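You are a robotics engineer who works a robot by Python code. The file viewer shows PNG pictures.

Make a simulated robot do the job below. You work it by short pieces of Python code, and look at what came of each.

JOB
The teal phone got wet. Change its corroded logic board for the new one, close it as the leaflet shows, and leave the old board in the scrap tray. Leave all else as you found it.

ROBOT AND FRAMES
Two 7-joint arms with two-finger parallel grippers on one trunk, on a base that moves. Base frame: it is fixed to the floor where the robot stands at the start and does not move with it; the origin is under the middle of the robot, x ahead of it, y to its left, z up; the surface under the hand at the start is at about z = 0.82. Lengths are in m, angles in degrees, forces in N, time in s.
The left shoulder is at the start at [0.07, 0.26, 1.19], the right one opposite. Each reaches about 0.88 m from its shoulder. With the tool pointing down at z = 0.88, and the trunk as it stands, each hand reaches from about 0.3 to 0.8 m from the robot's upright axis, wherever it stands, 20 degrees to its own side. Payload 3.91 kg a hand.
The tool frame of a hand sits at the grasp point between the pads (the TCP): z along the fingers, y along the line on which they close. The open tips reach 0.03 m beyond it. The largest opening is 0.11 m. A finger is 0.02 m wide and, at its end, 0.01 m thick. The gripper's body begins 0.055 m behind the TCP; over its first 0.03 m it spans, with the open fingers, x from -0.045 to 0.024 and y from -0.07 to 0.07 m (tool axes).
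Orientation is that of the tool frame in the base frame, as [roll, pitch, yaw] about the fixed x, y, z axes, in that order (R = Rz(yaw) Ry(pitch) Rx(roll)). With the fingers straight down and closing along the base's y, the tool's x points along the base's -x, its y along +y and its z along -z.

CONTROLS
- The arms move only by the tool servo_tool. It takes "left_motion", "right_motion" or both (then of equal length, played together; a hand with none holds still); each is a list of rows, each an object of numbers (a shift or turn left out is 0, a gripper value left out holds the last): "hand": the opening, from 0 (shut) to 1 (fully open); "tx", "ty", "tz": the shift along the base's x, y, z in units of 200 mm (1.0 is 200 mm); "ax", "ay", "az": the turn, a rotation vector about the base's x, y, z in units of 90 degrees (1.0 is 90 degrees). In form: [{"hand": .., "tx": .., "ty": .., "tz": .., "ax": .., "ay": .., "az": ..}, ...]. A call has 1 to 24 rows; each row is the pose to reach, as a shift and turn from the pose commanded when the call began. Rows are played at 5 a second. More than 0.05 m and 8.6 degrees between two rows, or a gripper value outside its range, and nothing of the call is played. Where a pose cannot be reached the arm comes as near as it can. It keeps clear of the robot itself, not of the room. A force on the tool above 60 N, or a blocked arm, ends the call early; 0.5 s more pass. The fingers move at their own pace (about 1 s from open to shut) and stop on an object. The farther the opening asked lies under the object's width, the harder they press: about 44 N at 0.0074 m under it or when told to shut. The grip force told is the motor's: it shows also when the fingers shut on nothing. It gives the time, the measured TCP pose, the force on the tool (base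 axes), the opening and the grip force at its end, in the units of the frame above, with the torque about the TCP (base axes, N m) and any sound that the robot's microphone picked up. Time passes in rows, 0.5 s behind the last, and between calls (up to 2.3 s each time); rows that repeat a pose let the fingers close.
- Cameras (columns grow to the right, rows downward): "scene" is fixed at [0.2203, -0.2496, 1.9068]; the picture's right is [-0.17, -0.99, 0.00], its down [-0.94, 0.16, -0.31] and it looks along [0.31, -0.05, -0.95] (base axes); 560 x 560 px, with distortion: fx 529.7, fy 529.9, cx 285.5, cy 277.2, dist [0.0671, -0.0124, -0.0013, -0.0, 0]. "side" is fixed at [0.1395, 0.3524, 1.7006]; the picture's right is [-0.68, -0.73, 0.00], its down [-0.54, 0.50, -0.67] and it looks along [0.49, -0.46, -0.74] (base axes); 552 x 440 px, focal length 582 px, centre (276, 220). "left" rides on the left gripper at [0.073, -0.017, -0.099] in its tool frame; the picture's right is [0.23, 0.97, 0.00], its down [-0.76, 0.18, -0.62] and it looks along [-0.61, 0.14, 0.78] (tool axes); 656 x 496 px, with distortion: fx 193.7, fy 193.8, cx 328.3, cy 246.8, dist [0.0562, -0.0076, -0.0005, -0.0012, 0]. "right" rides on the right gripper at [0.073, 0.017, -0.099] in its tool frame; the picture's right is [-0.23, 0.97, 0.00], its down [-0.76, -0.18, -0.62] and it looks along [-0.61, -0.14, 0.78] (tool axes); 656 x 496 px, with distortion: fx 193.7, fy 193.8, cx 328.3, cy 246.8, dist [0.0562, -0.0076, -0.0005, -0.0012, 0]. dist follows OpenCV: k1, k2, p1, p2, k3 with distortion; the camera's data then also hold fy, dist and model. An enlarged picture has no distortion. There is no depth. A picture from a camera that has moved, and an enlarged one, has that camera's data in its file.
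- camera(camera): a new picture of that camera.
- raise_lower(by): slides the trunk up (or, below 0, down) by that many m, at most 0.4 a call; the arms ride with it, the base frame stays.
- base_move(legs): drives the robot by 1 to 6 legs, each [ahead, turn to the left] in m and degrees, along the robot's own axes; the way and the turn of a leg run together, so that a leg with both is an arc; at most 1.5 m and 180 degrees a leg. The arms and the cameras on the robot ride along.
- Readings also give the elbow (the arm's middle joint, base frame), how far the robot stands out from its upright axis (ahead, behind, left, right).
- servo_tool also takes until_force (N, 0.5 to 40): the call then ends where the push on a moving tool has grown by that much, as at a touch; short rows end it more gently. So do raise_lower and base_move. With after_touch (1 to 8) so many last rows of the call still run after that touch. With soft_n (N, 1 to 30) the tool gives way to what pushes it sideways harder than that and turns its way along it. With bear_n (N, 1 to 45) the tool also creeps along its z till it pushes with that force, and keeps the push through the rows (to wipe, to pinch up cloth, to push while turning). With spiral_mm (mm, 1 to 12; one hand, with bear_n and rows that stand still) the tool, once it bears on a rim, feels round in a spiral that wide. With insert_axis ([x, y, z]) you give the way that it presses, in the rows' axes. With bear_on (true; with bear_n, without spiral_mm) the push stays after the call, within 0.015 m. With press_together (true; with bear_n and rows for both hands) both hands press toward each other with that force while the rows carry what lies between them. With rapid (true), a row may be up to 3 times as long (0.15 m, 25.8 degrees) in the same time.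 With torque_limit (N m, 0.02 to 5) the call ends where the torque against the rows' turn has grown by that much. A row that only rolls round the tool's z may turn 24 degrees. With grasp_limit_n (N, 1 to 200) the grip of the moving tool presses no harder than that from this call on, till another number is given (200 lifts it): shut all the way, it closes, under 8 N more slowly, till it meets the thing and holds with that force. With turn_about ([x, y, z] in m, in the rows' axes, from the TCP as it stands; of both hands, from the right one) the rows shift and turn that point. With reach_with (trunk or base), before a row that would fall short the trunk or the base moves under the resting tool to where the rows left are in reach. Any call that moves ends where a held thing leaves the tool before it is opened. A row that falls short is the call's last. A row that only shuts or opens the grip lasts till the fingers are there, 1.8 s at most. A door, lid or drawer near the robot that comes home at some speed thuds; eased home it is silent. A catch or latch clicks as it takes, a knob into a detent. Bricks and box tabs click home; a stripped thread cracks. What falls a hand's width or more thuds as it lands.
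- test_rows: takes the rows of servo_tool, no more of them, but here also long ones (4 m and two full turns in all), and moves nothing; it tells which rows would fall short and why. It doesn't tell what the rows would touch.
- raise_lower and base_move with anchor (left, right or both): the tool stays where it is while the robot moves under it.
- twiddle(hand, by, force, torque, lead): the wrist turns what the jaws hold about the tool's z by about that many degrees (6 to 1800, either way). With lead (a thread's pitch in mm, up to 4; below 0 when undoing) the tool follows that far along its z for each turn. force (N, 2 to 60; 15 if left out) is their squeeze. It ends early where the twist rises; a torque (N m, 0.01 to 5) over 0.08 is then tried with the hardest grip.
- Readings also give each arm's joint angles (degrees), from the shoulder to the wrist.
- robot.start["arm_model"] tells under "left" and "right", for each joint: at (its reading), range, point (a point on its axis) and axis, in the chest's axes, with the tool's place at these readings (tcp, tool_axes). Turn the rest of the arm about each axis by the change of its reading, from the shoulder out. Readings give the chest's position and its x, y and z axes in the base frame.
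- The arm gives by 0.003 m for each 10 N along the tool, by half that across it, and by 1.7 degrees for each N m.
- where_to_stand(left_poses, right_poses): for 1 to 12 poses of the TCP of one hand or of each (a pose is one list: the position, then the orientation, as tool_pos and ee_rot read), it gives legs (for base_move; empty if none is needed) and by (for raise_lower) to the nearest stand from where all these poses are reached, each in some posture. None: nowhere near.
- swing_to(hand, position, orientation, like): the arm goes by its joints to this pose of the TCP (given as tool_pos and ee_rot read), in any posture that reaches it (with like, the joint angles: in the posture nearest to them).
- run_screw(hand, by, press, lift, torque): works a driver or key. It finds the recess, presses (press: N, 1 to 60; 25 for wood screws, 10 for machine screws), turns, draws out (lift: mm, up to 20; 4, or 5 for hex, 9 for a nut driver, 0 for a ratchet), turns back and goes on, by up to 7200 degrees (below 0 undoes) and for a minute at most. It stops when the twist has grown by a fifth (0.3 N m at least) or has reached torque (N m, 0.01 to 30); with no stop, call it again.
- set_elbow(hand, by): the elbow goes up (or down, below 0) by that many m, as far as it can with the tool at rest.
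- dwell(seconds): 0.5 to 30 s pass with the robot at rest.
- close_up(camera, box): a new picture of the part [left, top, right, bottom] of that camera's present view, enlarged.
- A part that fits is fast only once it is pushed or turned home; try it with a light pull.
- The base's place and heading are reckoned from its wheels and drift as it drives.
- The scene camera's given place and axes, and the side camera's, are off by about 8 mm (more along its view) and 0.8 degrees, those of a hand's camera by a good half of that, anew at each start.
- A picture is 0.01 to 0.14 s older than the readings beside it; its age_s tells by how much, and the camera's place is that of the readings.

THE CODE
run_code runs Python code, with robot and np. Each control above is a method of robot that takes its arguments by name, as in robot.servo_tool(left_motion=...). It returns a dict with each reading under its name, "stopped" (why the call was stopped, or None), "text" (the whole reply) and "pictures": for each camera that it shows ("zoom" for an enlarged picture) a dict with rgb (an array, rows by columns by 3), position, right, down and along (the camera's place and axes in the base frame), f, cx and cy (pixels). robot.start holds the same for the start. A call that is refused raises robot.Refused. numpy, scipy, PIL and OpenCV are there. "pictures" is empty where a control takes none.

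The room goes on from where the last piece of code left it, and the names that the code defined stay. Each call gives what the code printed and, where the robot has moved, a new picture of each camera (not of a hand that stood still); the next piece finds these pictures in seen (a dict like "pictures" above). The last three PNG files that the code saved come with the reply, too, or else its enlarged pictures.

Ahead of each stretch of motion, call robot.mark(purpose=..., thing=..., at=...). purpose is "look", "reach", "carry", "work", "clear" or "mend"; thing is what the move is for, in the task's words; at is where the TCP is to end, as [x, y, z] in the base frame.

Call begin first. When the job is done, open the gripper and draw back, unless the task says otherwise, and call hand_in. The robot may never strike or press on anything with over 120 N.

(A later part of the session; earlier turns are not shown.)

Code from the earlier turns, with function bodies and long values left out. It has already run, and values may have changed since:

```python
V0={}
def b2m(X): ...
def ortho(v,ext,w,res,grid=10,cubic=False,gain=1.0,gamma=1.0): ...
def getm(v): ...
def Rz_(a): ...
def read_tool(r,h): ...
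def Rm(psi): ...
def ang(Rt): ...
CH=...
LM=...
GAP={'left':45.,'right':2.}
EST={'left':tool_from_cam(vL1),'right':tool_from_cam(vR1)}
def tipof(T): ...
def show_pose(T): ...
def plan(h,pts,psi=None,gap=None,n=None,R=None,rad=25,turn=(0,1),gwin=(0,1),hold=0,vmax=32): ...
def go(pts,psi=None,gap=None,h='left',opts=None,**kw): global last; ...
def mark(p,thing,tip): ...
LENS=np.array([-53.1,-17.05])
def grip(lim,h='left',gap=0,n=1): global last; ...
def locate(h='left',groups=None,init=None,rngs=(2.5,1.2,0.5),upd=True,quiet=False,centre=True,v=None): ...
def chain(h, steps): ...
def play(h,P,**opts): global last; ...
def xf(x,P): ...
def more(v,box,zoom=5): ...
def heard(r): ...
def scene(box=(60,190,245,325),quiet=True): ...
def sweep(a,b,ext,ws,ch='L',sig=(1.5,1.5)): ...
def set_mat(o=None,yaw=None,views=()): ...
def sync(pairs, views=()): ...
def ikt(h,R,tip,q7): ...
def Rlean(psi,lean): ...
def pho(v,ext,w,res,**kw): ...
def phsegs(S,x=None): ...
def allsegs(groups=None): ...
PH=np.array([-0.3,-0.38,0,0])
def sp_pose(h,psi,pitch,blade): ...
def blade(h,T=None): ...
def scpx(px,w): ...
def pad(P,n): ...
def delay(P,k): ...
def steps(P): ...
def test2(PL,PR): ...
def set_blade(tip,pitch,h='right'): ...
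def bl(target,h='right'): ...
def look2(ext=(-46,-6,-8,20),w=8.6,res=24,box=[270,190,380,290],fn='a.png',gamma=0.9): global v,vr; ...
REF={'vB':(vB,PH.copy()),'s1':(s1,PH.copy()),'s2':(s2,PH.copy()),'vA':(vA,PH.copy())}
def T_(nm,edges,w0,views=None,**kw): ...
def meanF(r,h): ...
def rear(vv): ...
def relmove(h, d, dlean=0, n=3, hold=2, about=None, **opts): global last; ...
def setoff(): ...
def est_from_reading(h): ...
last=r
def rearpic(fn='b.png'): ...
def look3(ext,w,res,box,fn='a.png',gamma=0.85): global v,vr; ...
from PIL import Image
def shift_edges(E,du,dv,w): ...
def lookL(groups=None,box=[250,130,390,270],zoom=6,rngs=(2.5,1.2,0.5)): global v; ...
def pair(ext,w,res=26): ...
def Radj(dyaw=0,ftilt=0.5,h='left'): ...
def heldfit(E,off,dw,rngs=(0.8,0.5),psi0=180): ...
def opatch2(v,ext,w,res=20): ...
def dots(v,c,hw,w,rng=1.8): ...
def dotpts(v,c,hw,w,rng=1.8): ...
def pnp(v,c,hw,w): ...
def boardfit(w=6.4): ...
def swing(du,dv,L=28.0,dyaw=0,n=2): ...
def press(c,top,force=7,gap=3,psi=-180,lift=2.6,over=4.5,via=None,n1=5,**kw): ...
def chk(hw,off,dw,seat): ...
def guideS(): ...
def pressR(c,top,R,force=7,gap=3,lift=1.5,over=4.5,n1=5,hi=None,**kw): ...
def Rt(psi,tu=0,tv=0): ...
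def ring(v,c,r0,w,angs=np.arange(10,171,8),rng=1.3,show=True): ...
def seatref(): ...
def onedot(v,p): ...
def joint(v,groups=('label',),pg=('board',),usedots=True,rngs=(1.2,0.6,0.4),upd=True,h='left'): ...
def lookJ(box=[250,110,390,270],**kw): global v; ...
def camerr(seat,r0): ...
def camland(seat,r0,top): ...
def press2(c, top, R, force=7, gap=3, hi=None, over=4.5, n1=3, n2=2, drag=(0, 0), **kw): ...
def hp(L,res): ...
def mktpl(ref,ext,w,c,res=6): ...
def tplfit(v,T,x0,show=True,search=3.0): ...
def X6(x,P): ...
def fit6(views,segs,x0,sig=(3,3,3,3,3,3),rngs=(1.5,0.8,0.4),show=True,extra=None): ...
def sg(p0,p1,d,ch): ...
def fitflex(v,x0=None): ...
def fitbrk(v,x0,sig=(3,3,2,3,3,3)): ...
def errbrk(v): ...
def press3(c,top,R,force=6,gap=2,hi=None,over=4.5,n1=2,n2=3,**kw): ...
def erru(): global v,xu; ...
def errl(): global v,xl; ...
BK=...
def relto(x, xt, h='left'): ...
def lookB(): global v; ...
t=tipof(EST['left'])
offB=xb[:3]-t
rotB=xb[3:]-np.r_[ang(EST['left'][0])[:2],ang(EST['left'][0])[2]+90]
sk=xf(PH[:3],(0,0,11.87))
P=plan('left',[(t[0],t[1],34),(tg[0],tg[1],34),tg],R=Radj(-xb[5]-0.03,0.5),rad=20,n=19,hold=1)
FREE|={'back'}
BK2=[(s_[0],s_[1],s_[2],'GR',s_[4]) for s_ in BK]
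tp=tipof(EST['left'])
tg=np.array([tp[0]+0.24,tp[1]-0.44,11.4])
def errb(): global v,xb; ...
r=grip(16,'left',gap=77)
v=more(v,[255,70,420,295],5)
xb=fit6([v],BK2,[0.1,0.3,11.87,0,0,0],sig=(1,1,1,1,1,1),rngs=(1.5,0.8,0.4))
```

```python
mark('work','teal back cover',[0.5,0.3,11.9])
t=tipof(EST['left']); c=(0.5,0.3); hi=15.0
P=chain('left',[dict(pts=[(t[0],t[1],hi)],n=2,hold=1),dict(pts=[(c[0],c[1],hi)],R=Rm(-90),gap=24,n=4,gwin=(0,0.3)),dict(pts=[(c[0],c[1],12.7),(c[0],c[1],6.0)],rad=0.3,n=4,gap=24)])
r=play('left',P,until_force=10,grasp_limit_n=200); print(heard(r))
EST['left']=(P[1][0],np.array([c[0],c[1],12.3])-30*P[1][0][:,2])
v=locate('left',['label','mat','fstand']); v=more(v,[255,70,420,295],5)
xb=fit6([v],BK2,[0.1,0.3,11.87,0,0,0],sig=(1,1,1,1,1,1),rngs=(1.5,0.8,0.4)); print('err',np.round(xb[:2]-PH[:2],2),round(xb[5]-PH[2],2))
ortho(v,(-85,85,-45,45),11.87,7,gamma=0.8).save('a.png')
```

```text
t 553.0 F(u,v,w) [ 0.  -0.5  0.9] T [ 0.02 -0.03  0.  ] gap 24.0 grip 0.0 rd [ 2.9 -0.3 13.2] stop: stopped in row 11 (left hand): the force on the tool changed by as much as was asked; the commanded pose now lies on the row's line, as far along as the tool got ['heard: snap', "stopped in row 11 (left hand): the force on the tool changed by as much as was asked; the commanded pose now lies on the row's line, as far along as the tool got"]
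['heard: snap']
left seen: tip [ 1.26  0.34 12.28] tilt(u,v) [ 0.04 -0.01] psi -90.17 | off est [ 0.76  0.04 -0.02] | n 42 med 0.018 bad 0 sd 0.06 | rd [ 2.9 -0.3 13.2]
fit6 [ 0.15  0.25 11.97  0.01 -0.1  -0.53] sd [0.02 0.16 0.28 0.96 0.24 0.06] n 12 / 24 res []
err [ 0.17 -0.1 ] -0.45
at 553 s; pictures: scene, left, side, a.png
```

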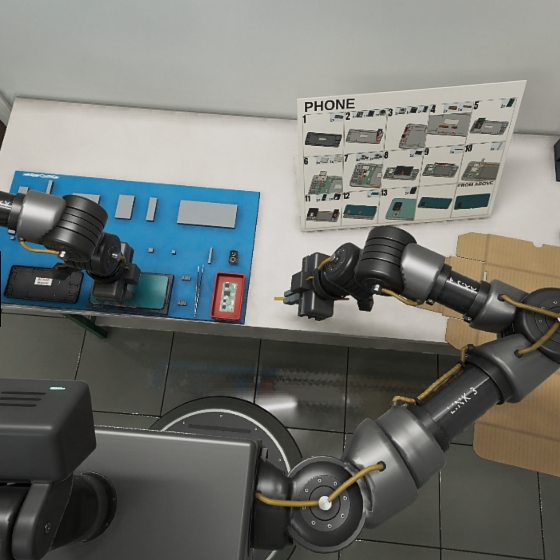

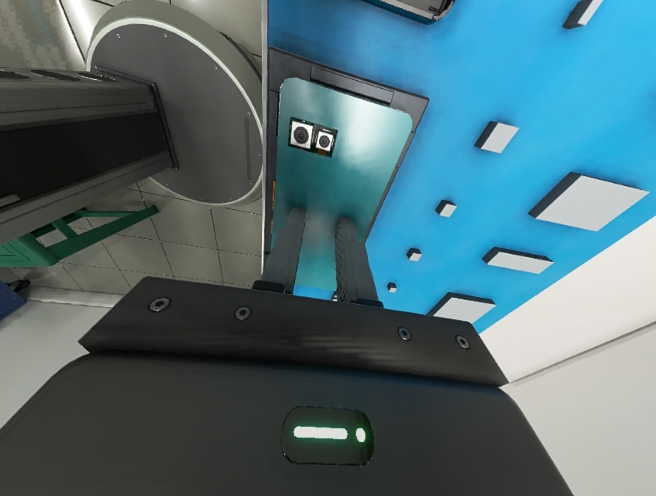

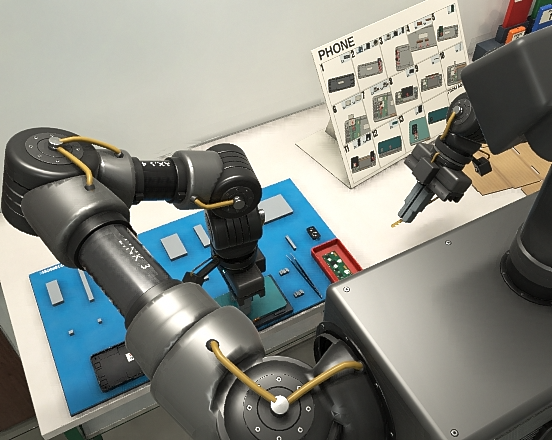

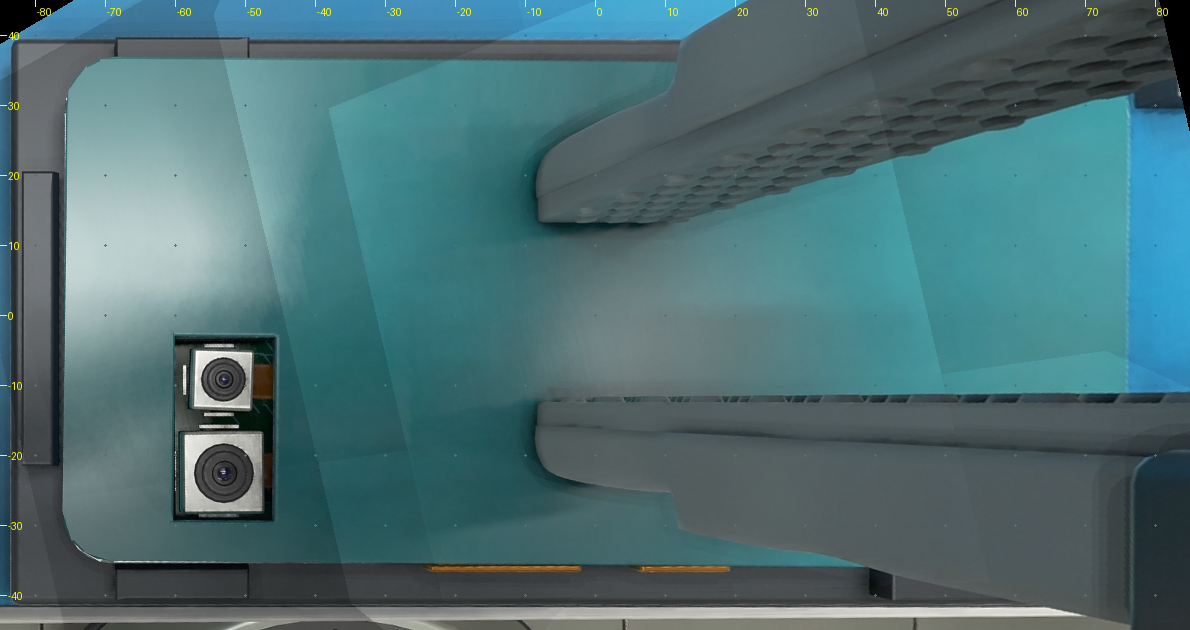

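```python
t=tipof(EST['left']); tg=np.array([204.9,95.1,7.0])
mark('reach','lens cover',[204.9,95.1,0])
P=chain('left',[dict(pts=[(t[0],t[1],34),(tg[0],tg[1],34),tg],R=Rm(-90),gap=38,rad=18,n=16,hold=1,gwin=(0.1,0.55))]); print(steps(P))
r=play('left',P)
v=locate('left',['label','mat','fstand']); v=more(v,[280,180,370,250],6)
ortho(v,(185,225,70,120),1.5,16,gamma=0.7,grid=5).save('a.png')
s=scene(); ortho(s,(-85,85,-45,45),11.87,7,gamma=0.7).save('b.png')
print(LENS if not hasattr(LENS,'shape') else LENS.shape)
```

```text
(17, np.float64(23.2), np.float64(0.02))
t 556.4 F(u,v,w) [-0.1 -0.  -0.2] T [ 0.02  0.04 -0.01] gap 38.3 grip 0.1 rd [205.3  95.    4.5] stop: None []
left seen: tip [205.52  95.01   4.49] tilt(u,v) [ 0.1  -0.11] psi -90.20 | off est [ 0.62 -0.09 -2.51] | n 14 med 0.012 bad 0 sd 0.09 | rd [205.3  95.    4.5]
(2,)
at 556 s; pictures: scene, left, side, a.png, b.png
```

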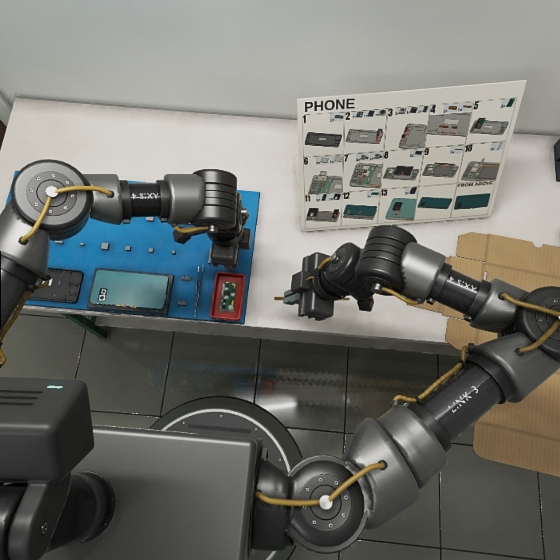

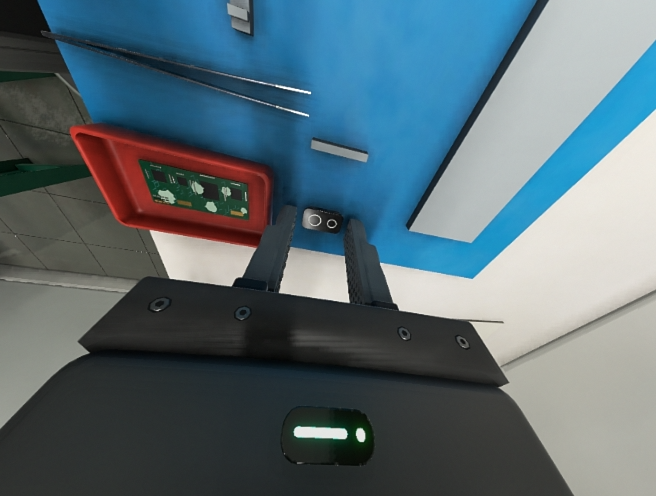

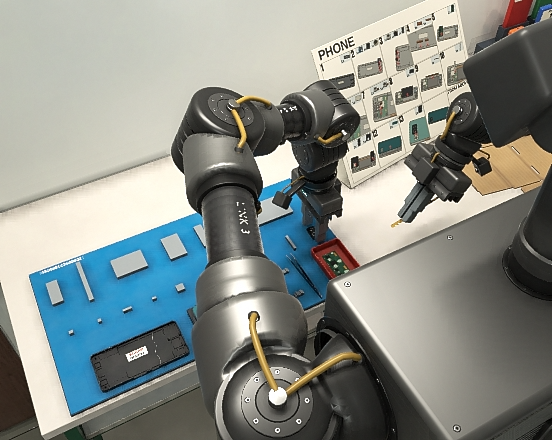

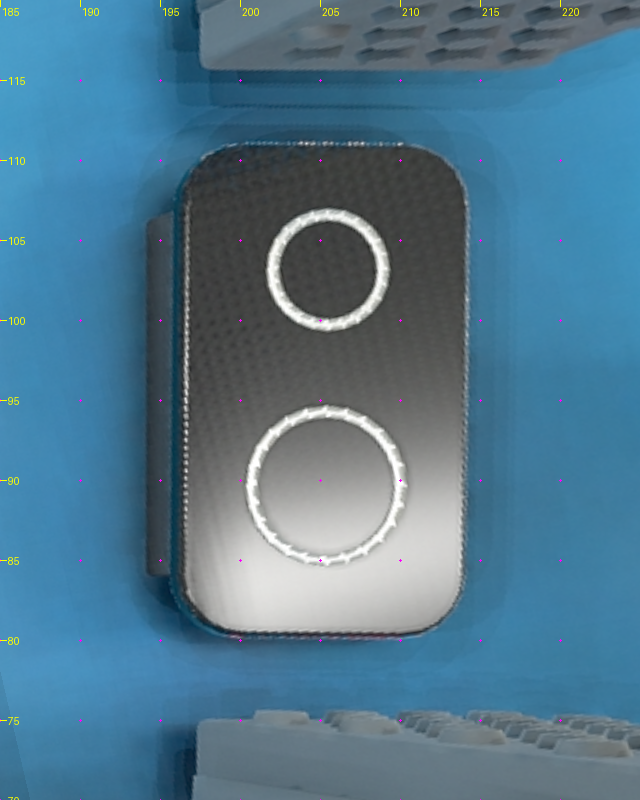

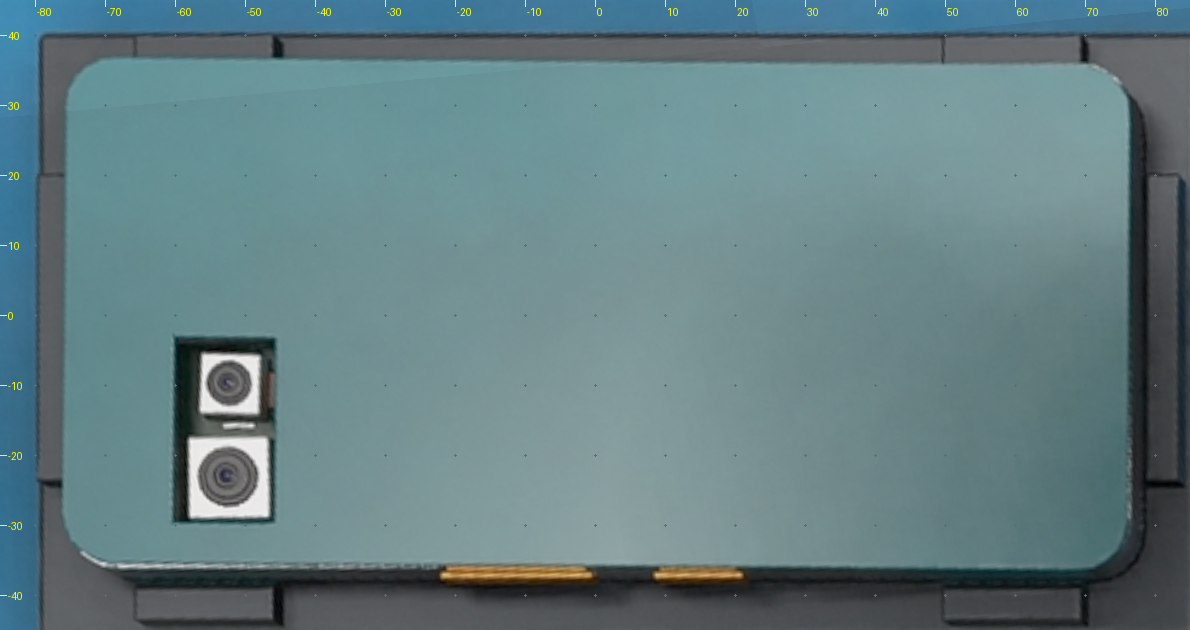

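```python
CH['BRr']=lambda im: im[...,2]-im[...,0]
LN=[sg((-3,s*15.45,0),(3,s*15.45,0),(0,s,0),'BRr') for s in (1,-1)]+[sg((8.9,a,0),(8.9,a+8,0),(1,0,0),'BRr') for a in (-9,1)]
g0=GAP['left']; GAP['left']=110
xn=fit6([v],LN,[205.1,95.6,1.9,0,0,0],sig=(3,3,0.01,0.01,0.01,3)); GAP['left']=g0
def rings(v,c,w):
    a=ring(v,(c[0],c[1]+7.6),3.1,w,angs=np.arange(0,360,12),rng=0.7,show=False); b=ring(v,(c[0],c[1]-5.9),4.3,w,angs=np.arange(0,360,12),rng=0.7,show=False)
    d=a[:2]-b[:2]; print('rings',np.round(a,2),np.round(b,2),'sep %.2f'%np.linalg.norm(d),'yaw %.2f'%np.degrees(np.arctan2(-d[0],d[1]))); return a,b
a,b=rings(v,xn,1.9)
REF['lens']=(v,np.array([xn[0],xn[1],0.0]))
TN=mktpl(REF['lens'],(-6,6,-12,12.5),1.9,(0,0),res=10)
tg=np.array([xn[0],xn[1],0.3])
r=go([(tg[0],tg[1],2.6),tg],R=Radj(0,0.5),gap=35,rad=1.5,n=4,hold=1)
v=locate('left',['label','mat','fstand']); ortho(v,(185,225,70,120),1.9,8,gamma=0.7,grid=5).save('a.png')
```

```text
fit6 [205.03  95.5    1.9   -0.     0.    -0.58] sd [0.05 0.12 0.01 0.01 0.01 0.57] n 4 / 4 res []
rings [205.27 103.07   3.07] [205.06  89.53   4.39] sep 13.55 yaw -0.90
t 557.8 F(u,v,w) [-0.2  0.8 -0.9] T [ 0.02 -0.02 -0.02] gap 35.1 grip 0.2 rd [204.5  96.2   0.6] stop: None []
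left seen: tip [204.66  95.8    0.73] tilt(u,v) [ 0.13 -0.12] psi -89.99 | off est [-0.37  0.3   0.43] | n 14 med 0.013 bad 0 sd 0.09 | rd [204.5  96.2   0.6]
at 558 s; pictures: scene, left, side, a.png
```

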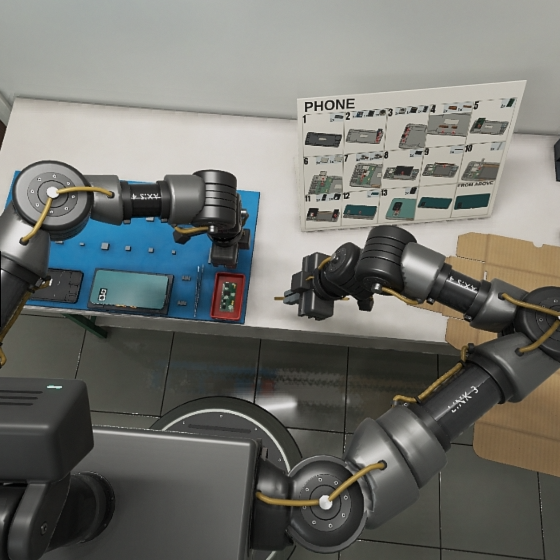

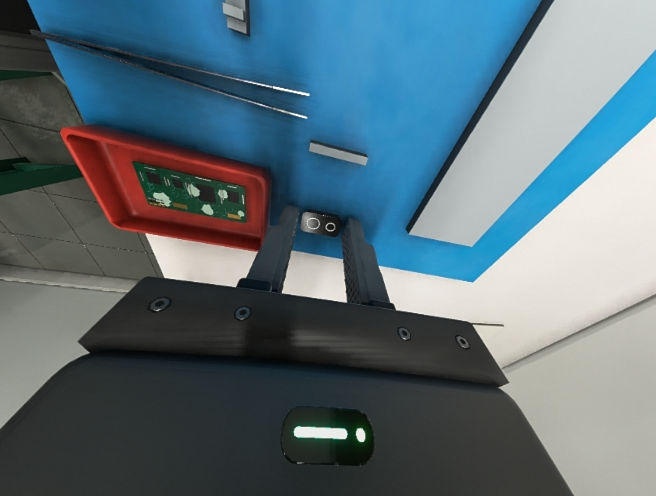

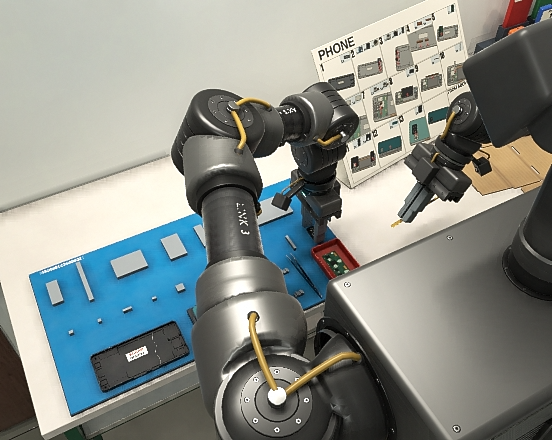

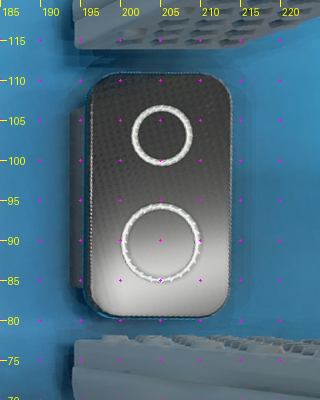

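```python
r=grip(10,'left',0,1)
v=locate('left',['label','mat','fstand']); v=more(v,[280,180,370,250],6)
xn=tplfit(v,TN,[205.03,95.8,1.9,0,0,0]); a,b=rings(v,xn,1.9)
ortho(v,(185,225,70,120),1.9,12,gamma=0.7,grid=5).save('a.png')
```

```text
t 558.6 F(u,v,w) [-0.3 -0.5 -0.3] T [-0.02  0.02  0.01] gap 30.3 grip 11.9 rd [204.9  96.5   0.4] stop: None []
left seen: tip [205.02  96.09   0.55] tilt(u,v) [ 0.13 -0.11] psi -89.98 | off est [ 0.36  0.29 -0.18] | n 14 med 0.021 bad 0 sd 0.09 | rd [204.9  96.5   0.4]
tpl [205.23  95.94   2.73   3.51   0.28   0.48] cc 0.72
rings [206.14 103.66   3.26] [205.62  90.16   4.35] sep 13.51 yaw -2.20
at 559 s; pictures: scene, left, side, a.png
```

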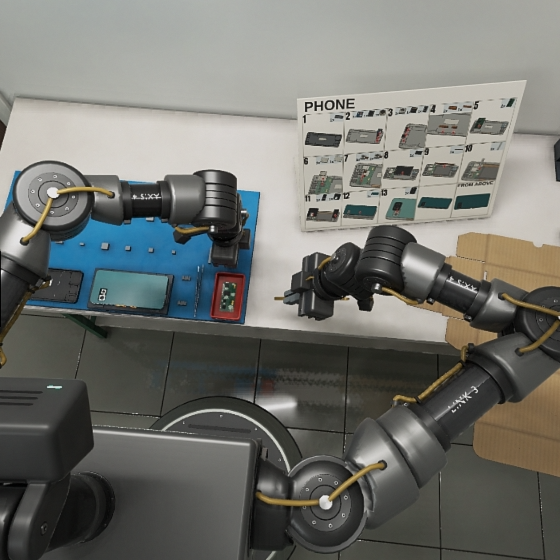

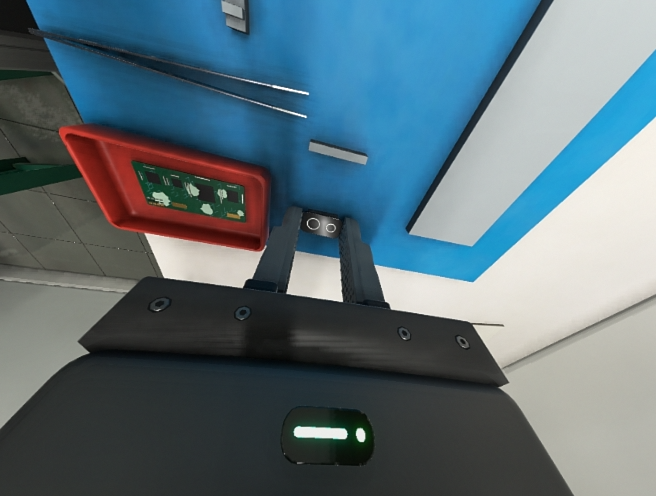

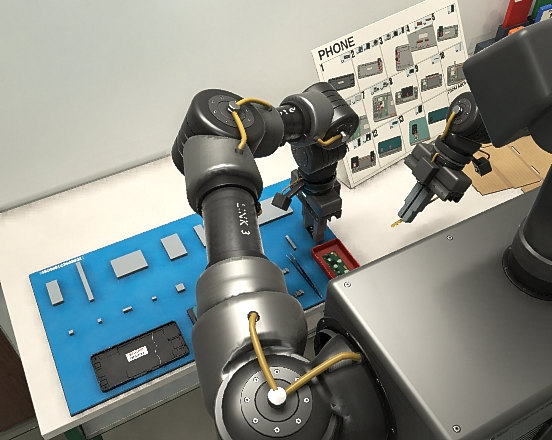

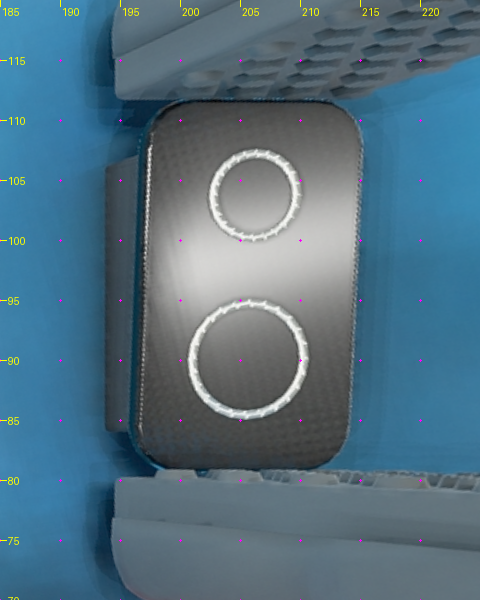

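```python
t=tipof(EST['left']); offN=np.array([205.25,96.0,2.75])-t; print(offN)
SN=np.array([-53.0,-16.5]); tg=np.array([SN[0]-offN[0],SN[1]-offN[1],17.0])
mark('carry','lens cover',[tg[0],tg[1],12.5])
P=plan('left',[(t[0],t[1],36),(tg[0],tg[1],36),tg],R=Radj(-0.2,0.5),rad=20,n=19,hold=1); print(steps(P))
r=play('left',P); FREE|={'lens'}
def errn():
    global v,xn
    v=locate('left',['label','mat','fstand']); v=more(v,[280,170,370,250],6)
    tp=tipof(EST['left']); xn=tplfit(v,TN,np.r_[tp+offN,3.5,0,0.5]); c=tp+offN; print('err (by hand pose)',np.round(c[:2]-SN,2))
    ortho(v,(-80,-30,-42,10),xn[2],12,gamma=0.7,grid=5).save('a.png')
errn()
```

```text
[ 0.2275 -0.0924  2.2007]
(20, np.float64(24.2), np.float64(0.02))
t 562.7 F(u,v,w) [ 0.  -0.1 -0.3] T [-0.01 -0.01  0.  ] gap 30.1 grip 11.7 rd [-53.3 -15.3  16.8] stop: None []
left seen: tip [-53.97 -15.84  17.36] tilt(u,v) [-0.38  0.21] psi -89.96 | off est [-0.75  0.56  0.36] | n 49 med 0.020 bad 0 sd 0.06 | rd [-53.3 -15.3  16.8]
tpl [-53.16 -15.9   18.57   2.57  -0.22   0.39] cc 0.68
err (by hand pose) [-0.75  0.56]
at 563 s; pictures: scene, left, side, a.png
```

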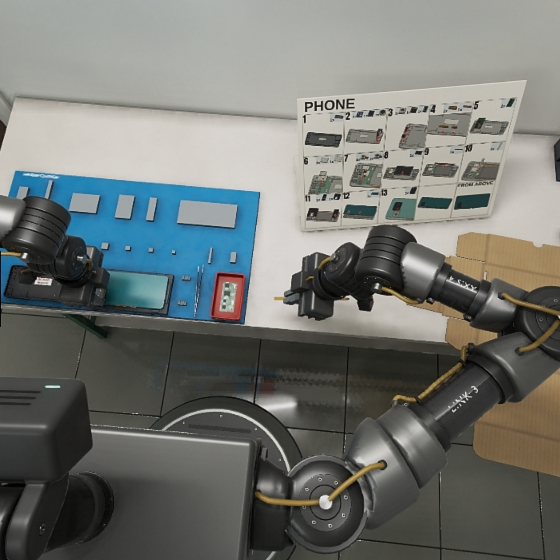

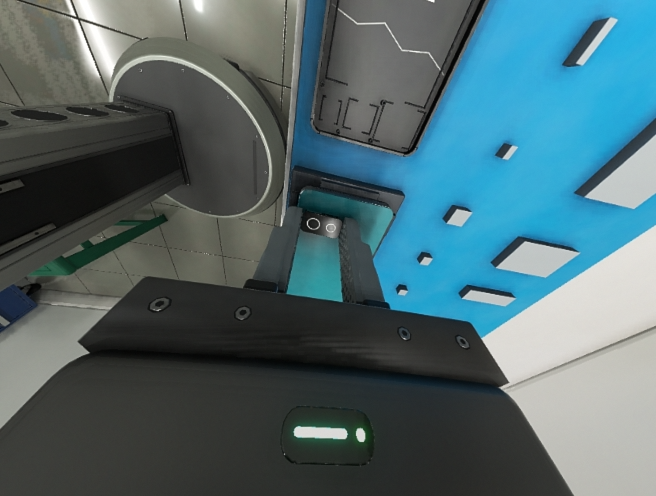

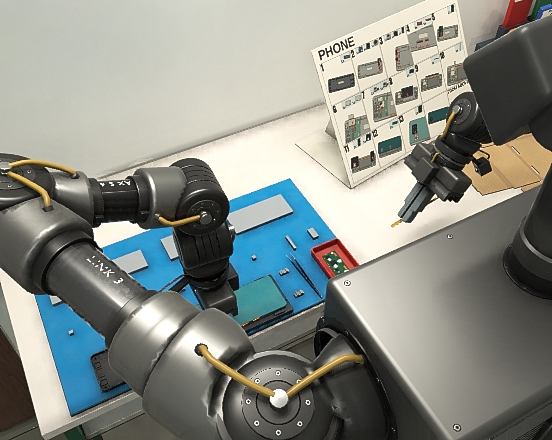

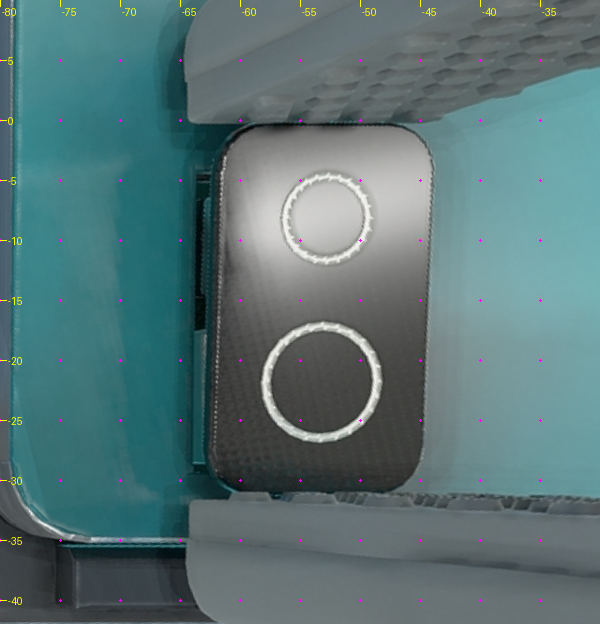

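```python
tp=tipof(EST['left']); tg=np.array([tp[0]+0.65,tp[1]-0.56,12.6])
r=go([(tg[0],tg[1],14.6),tg],R=Radj(-0.1,0.5),rad=1,n=4,hold=2)
errn()
```

```text
t 564.0 F(u,v,w) [-0.3  0.1  0.6] T [0.02 0.01 0.03] gap 30.1 grip 11.9 rd [-52.5 -15.8  12.8] stop: None []
left seen: tip [-53.52 -16.56  13.12] tilt(u,v) [0.13 0.27] psi -89.97 | off est [-0.2  -0.16  0.52] | n 48 med 0.017 bad 0 sd 0.06 | rd [-52.5 -15.8  12.8]
tpl [-52.52 -16.6   14.03   2.93  -0.39   0.25] cc 0.71
err (by hand pose) [-0.3  -0.16]
at 564 s; pictures: scene, left, side, a.png
```

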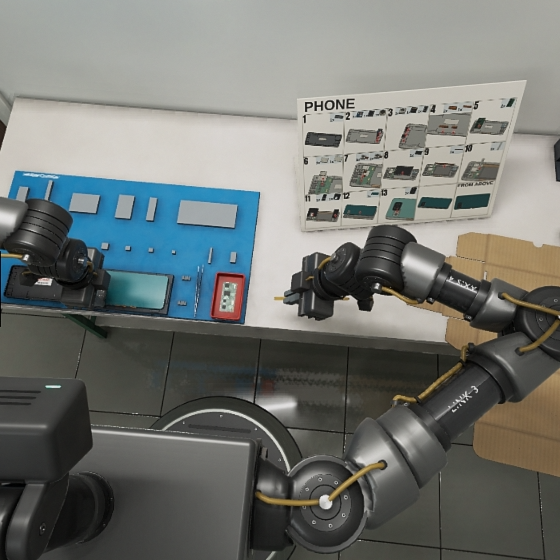

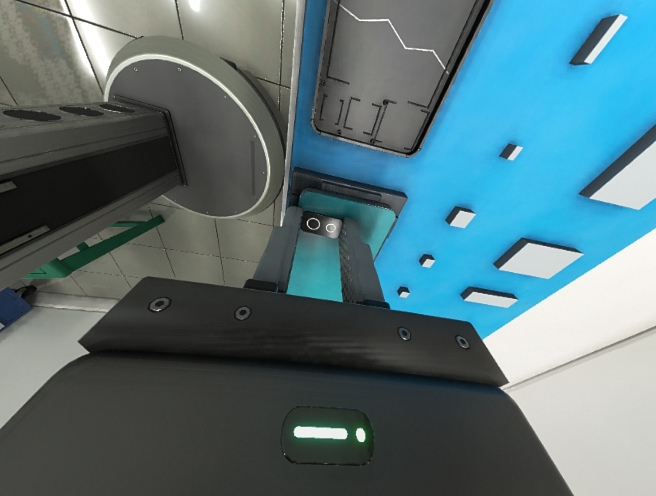

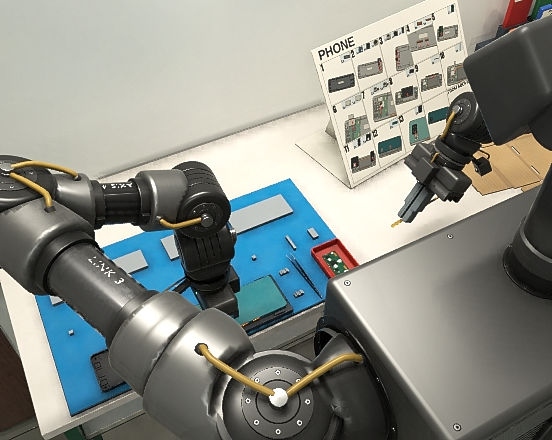

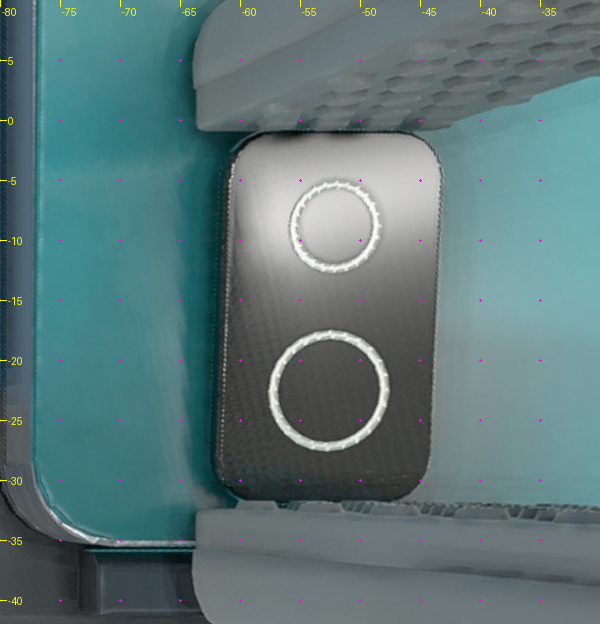

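```python
mark('clear','lens cover',tipof(EST['left']))
r=grip(10,'left',gap=36); print(heard(r))
v=locate('left',['label','mat','fstand']); v=more(v,[280,170,370,250],6)
a,b=rings(v,SN,13.77); print('centre',np.round(b[:2]+(a[:2]-b[:2])*5.97/13.55,2))
ortho(v,(-80,-30,-42,10),13.77,12,gamma=0.7,grid=5).save('a.png')
```

```text
t 564.6 F(u,v,w) [0.  0.3 0.3] T [-0.01  0.01  0.01] gap 36.1 grip 0.0 rd [-53.1 -16.7  13. ] stop: None []
[]
left seen: tip [-53.37 -17.37  13.01] tilt(u,v) [0.15 0.01] psi -90.23 | off est [ 0.15 -0.81 -0.11] | n 47 med 0.020 bad 0 sd 0.06 | rd [-53.1 -16.7  13. ]
rings [-52.97  -8.95   3.09] [-53.15 -22.4    4.41] sep 13.45 yaw -0.73
centre [-53.07 -16.47]
at 565 s; pictures: scene, left, side, a.png
```

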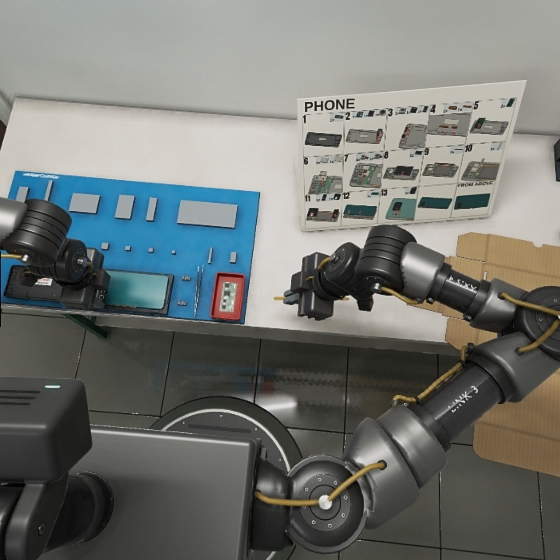

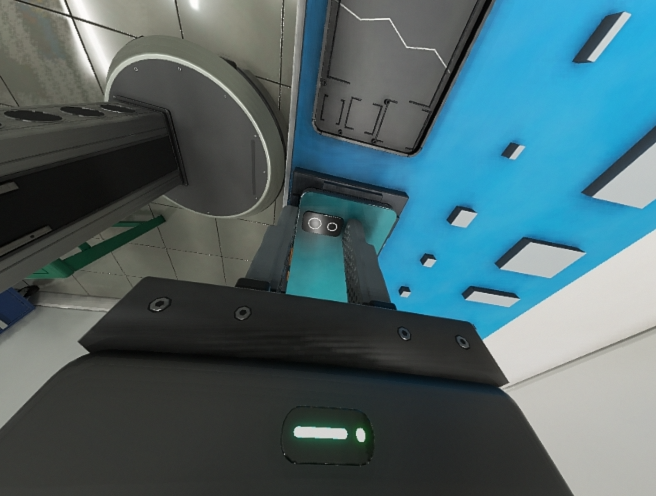

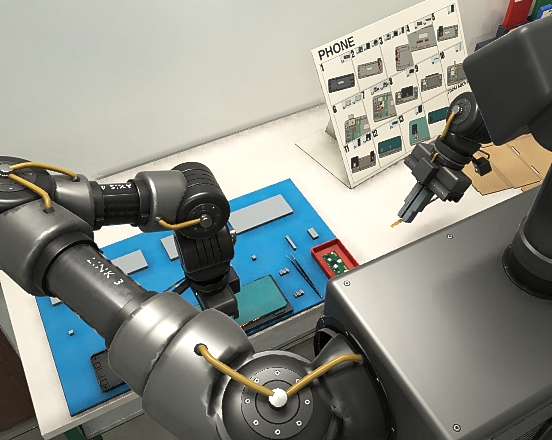

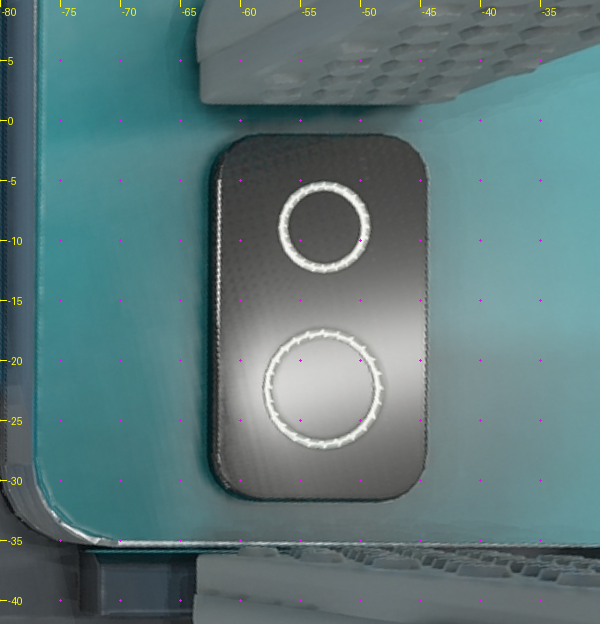

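```python
mark('work','lens cover',[-53,-16.5,13.8])
t=tipof(EST['left']); c=(-53.0,-16.5); hi=17.2
P=chain('left',[dict(pts=[(t[0],t[1],hi)],n=2,hold=1),dict(pts=[(c[0],c[1],hi)],R=Rm(-90),gap=4,n=3,gwin=(0,0.3)),dict(pts=[(c[0],c[1],14.6),(c[0],c[1],9.0)],rad=0.3,n=4,gap=4)])
r=play('left',P,until_force=6,grasp_limit_n=200); print(heard(r))
EST['left']=(P[1][0],np.array([c[0],c[1],14.2])-30*P[1][0][:,2])
v=locate('left',['label','mat','fstand']); v=more(v,[280,170,370,250],6)
ortho(v,(-80,-30,-42,10),13.77,12,gamma=0.7,grid=5).save('a.png')
```

```text
t 567.2 F(u,v,w) [0.  0.9 1.4] T [-0.05 -0.02 -0.01] gap 4.4 grip 0.2 rd [-49.8 -16.6  13. ] stop: stopped in row 10 (left hand): the force on the tool changed by as much as was asked; the commanded pose now lies on the row's line, as far along as the tool got ['heard: snap', "stopped in row 10 (left hand): the force on the tool changed by as much as was asked; the commanded pose now lies on the row's line, as far along as the tool got"]
['heard: snap']
left seen: tip [-51.98 -17.04  13.83] tilt(u,v) [0.18 0.08] psi -90.20 | off est [ 1.02 -0.54 -0.37] | n 47 med 0.029 bad 0 sd 0.07 | rd [-49.8 -16.6  13. ]
at 567 s; pictures: scene, left, side, a.png
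```

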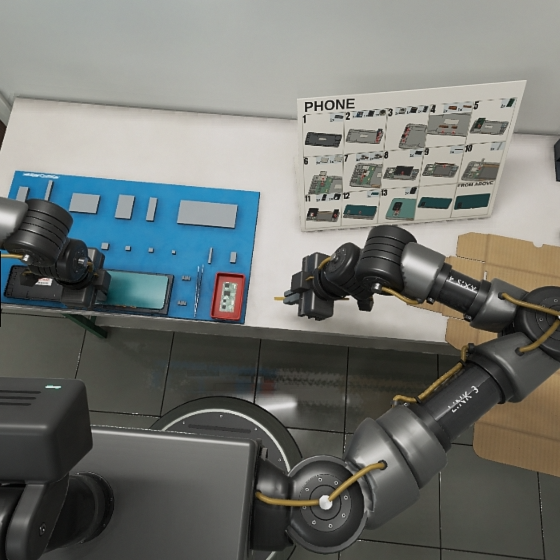

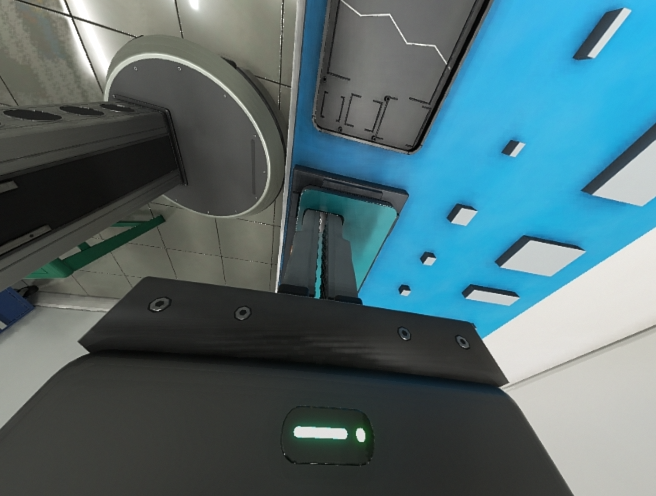

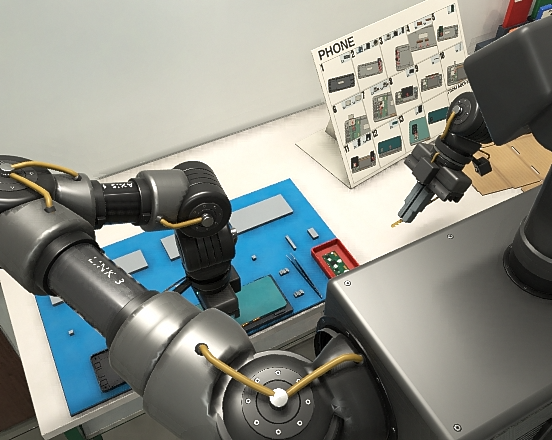

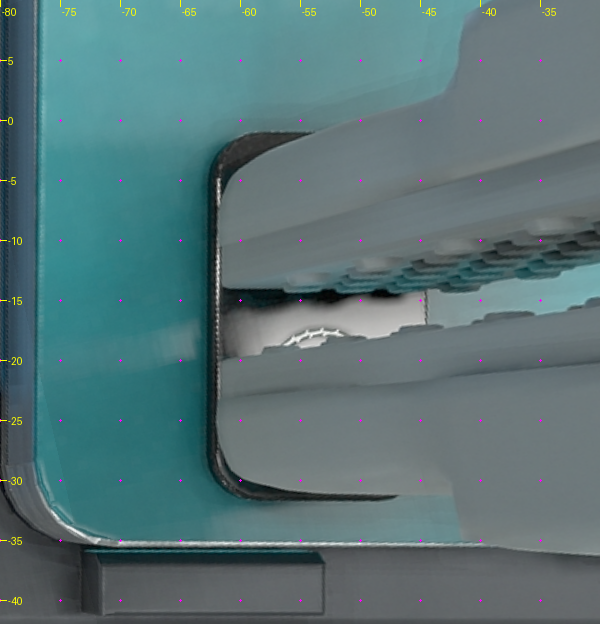

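```python
s0=V0['scene']; print(len(s0.tiles), getm(s0)[1])
a=ortho(s0,(70,190,-75,125),0.2,5,gamma=0.8)
s=scene(); print(getm(s)[1]); b=ortho(s,(70,190,-75,125),0.2,5,gamma=0.8)
I=Image.new('RGB',(a.width*2,a.height)); I.paste(a,(0,0)); I.paste(b,(a.width,0)); I.save('a.png')
p=robot.close_up(camera='right',box=[250,100,414,290])['pictures']['zoom']; Image.fromarray(np.asarray(p['rgb']).astype(np.uint8)).save('b.png')
p=robot.close_up(camera='side',box=[365,165,457,238])['pictures']['zoom']; Image.fromarray(np.asarray(p['rgb']).astype(np.uint8)).save('c.png')
print(LM['rests']); print(last['right_joints'] if 'right_joints' in last else [k for k in last])
```

```text
8 [ 352.8179 -305.2227 1072.9941]
[ 361.1293 -302.5496 1072.9941]
[(1, -20, 104.5, 106.5, 0.75, 1, 'R'), (1, -12, 104.5, 106.5, 0.75, -1, 'R'), (1, 36, 104.5, 106.5, 0.75, 1, 'R'), (1, 44, 104.5, 106.5, 0.75, -1, 'R'), (1, -20, 113.5, 115.5, 0.75, 1, 'R'), (1, -12, 113.5, 115.5, 0.75, -1, 'R'), (1, 36, 113.5, 115.5, 0.75, 1, 'R'), (1, 44, 113.5, 115.5, 0.75, -1, 'R'), (0, 107, -18.5, -13.5, 0.75, -1, 'R'), (0, 113, -18.5, -13.5, 0.75, 1, 'R'), (0, 107, 37.5, 42.5, 0.75, -1, 'R'), (0, 113, 37.5, 42.5, 0.75, 1, 'R')]
['stopped', 'text', 'time_s', 'left_tool_pos', 'left_ee_rot', 'left_wrist_force', 'left_ft_torque', 'left_finger_gap', 'left_gripper_force', 'left_joint angles', 'left_elbow', 'right_tool_pos', 'right_ee_rot', 'right_wrist_force', 'right_ft_torque', 'right_finger_gap', 'right_gripper_force', 'right_joint angles', 'right_elbow', "left joints allow a turn about the tool's z of", 'trunk travel left (down, up)', 'robot x, y, heading', 'stands out', 'chest position', 'chest axes', 'heard', 'stopped in row 10 (left hand)', 'pictures']
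at 567 s; pictures: a.png, b.png, c.png
```

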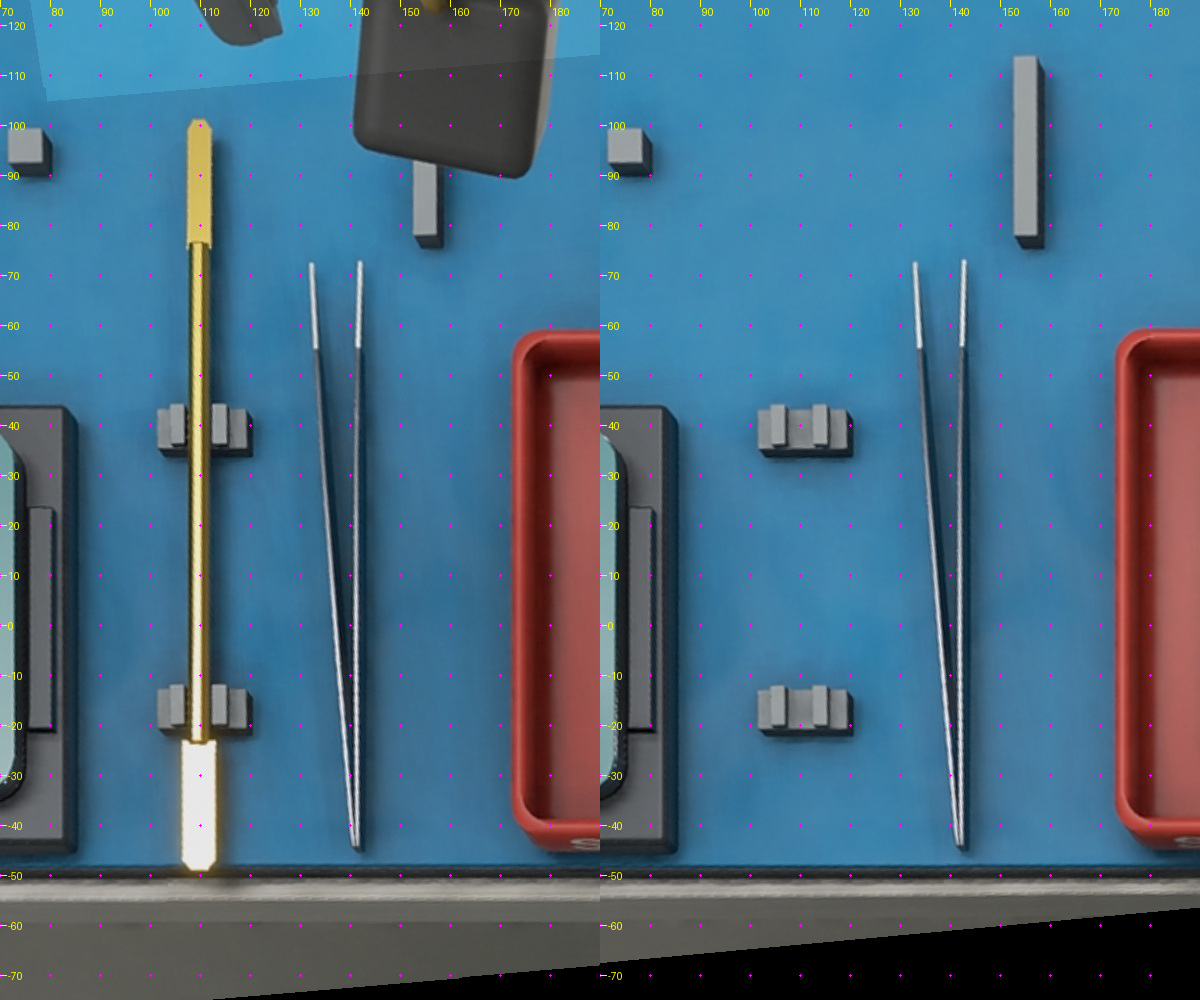

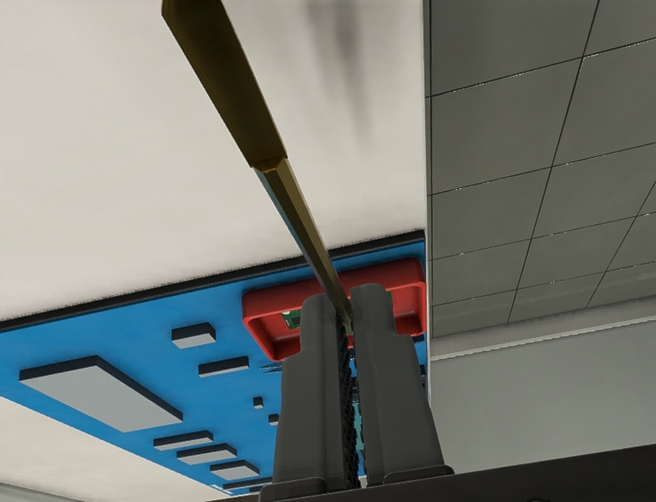

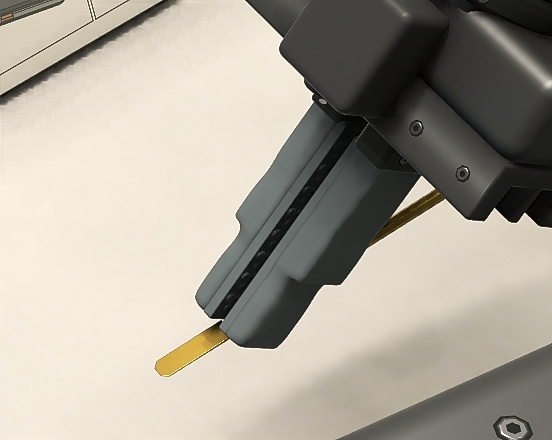

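```python
st=robot.start; print(b2m(np.array(st['left_tool_pos'])),st['left_ee_rot'],b2m(np.array(st['right_tool_pos'])),st['right_ee_rot'])
print(last['right_joint angles'],last['right_elbow'], show_pose(read_tool(last,'right')), tipof(EST['right']))
Rp,tipP=sp_pose('right',180,0,(110,-65.5,0.2)); print(np.round(Rp,3),tipP)
t=tipof(EST['right'])
PR=plan('right',[(150,tipP[1],70),(tipP[0],tipP[1],45),tipP+[0,0,14]],R=Rp,rad=30,n=23,turn=(0,0.95),hold=1)
tl=tipof(EST['left']); PL=plan('left',[(tl[0],tl[1],60),(-150,40,150)],R=Rm(-90),gap=80,rad=25,n=14,gwin=(0.15,0.9))
test2(PL,PR)
```

```text
[-284.4789 -169.6683  236.834 ] [-180.0, 0.0, 180.0] [226.4931  57.4732 246.334 ] [179.9, 0.0, 180.0]
[85.8, 54.5, -92.3, 129.2, -58.3, 2.7, 74.0] [0.3271, -0.6355, 1.1833] tip [333.96  -8.03  75.6 ] tilt(u,v) [-0.18 29.8 ] psi 90.35 [335. -10.  75.]
[[ 0.     1.    -0.   ]
 [ 0.695 -0.    -0.719]
 [-0.719  0.    -0.695]] [109.9402 -37.2854   0.1909]
(14, np.float64(19.2), np.float64(0.03)) (24, np.float64(17.8), np.float64(5.96)) every row is in reach
at 567 s; pictures: scene, side
```

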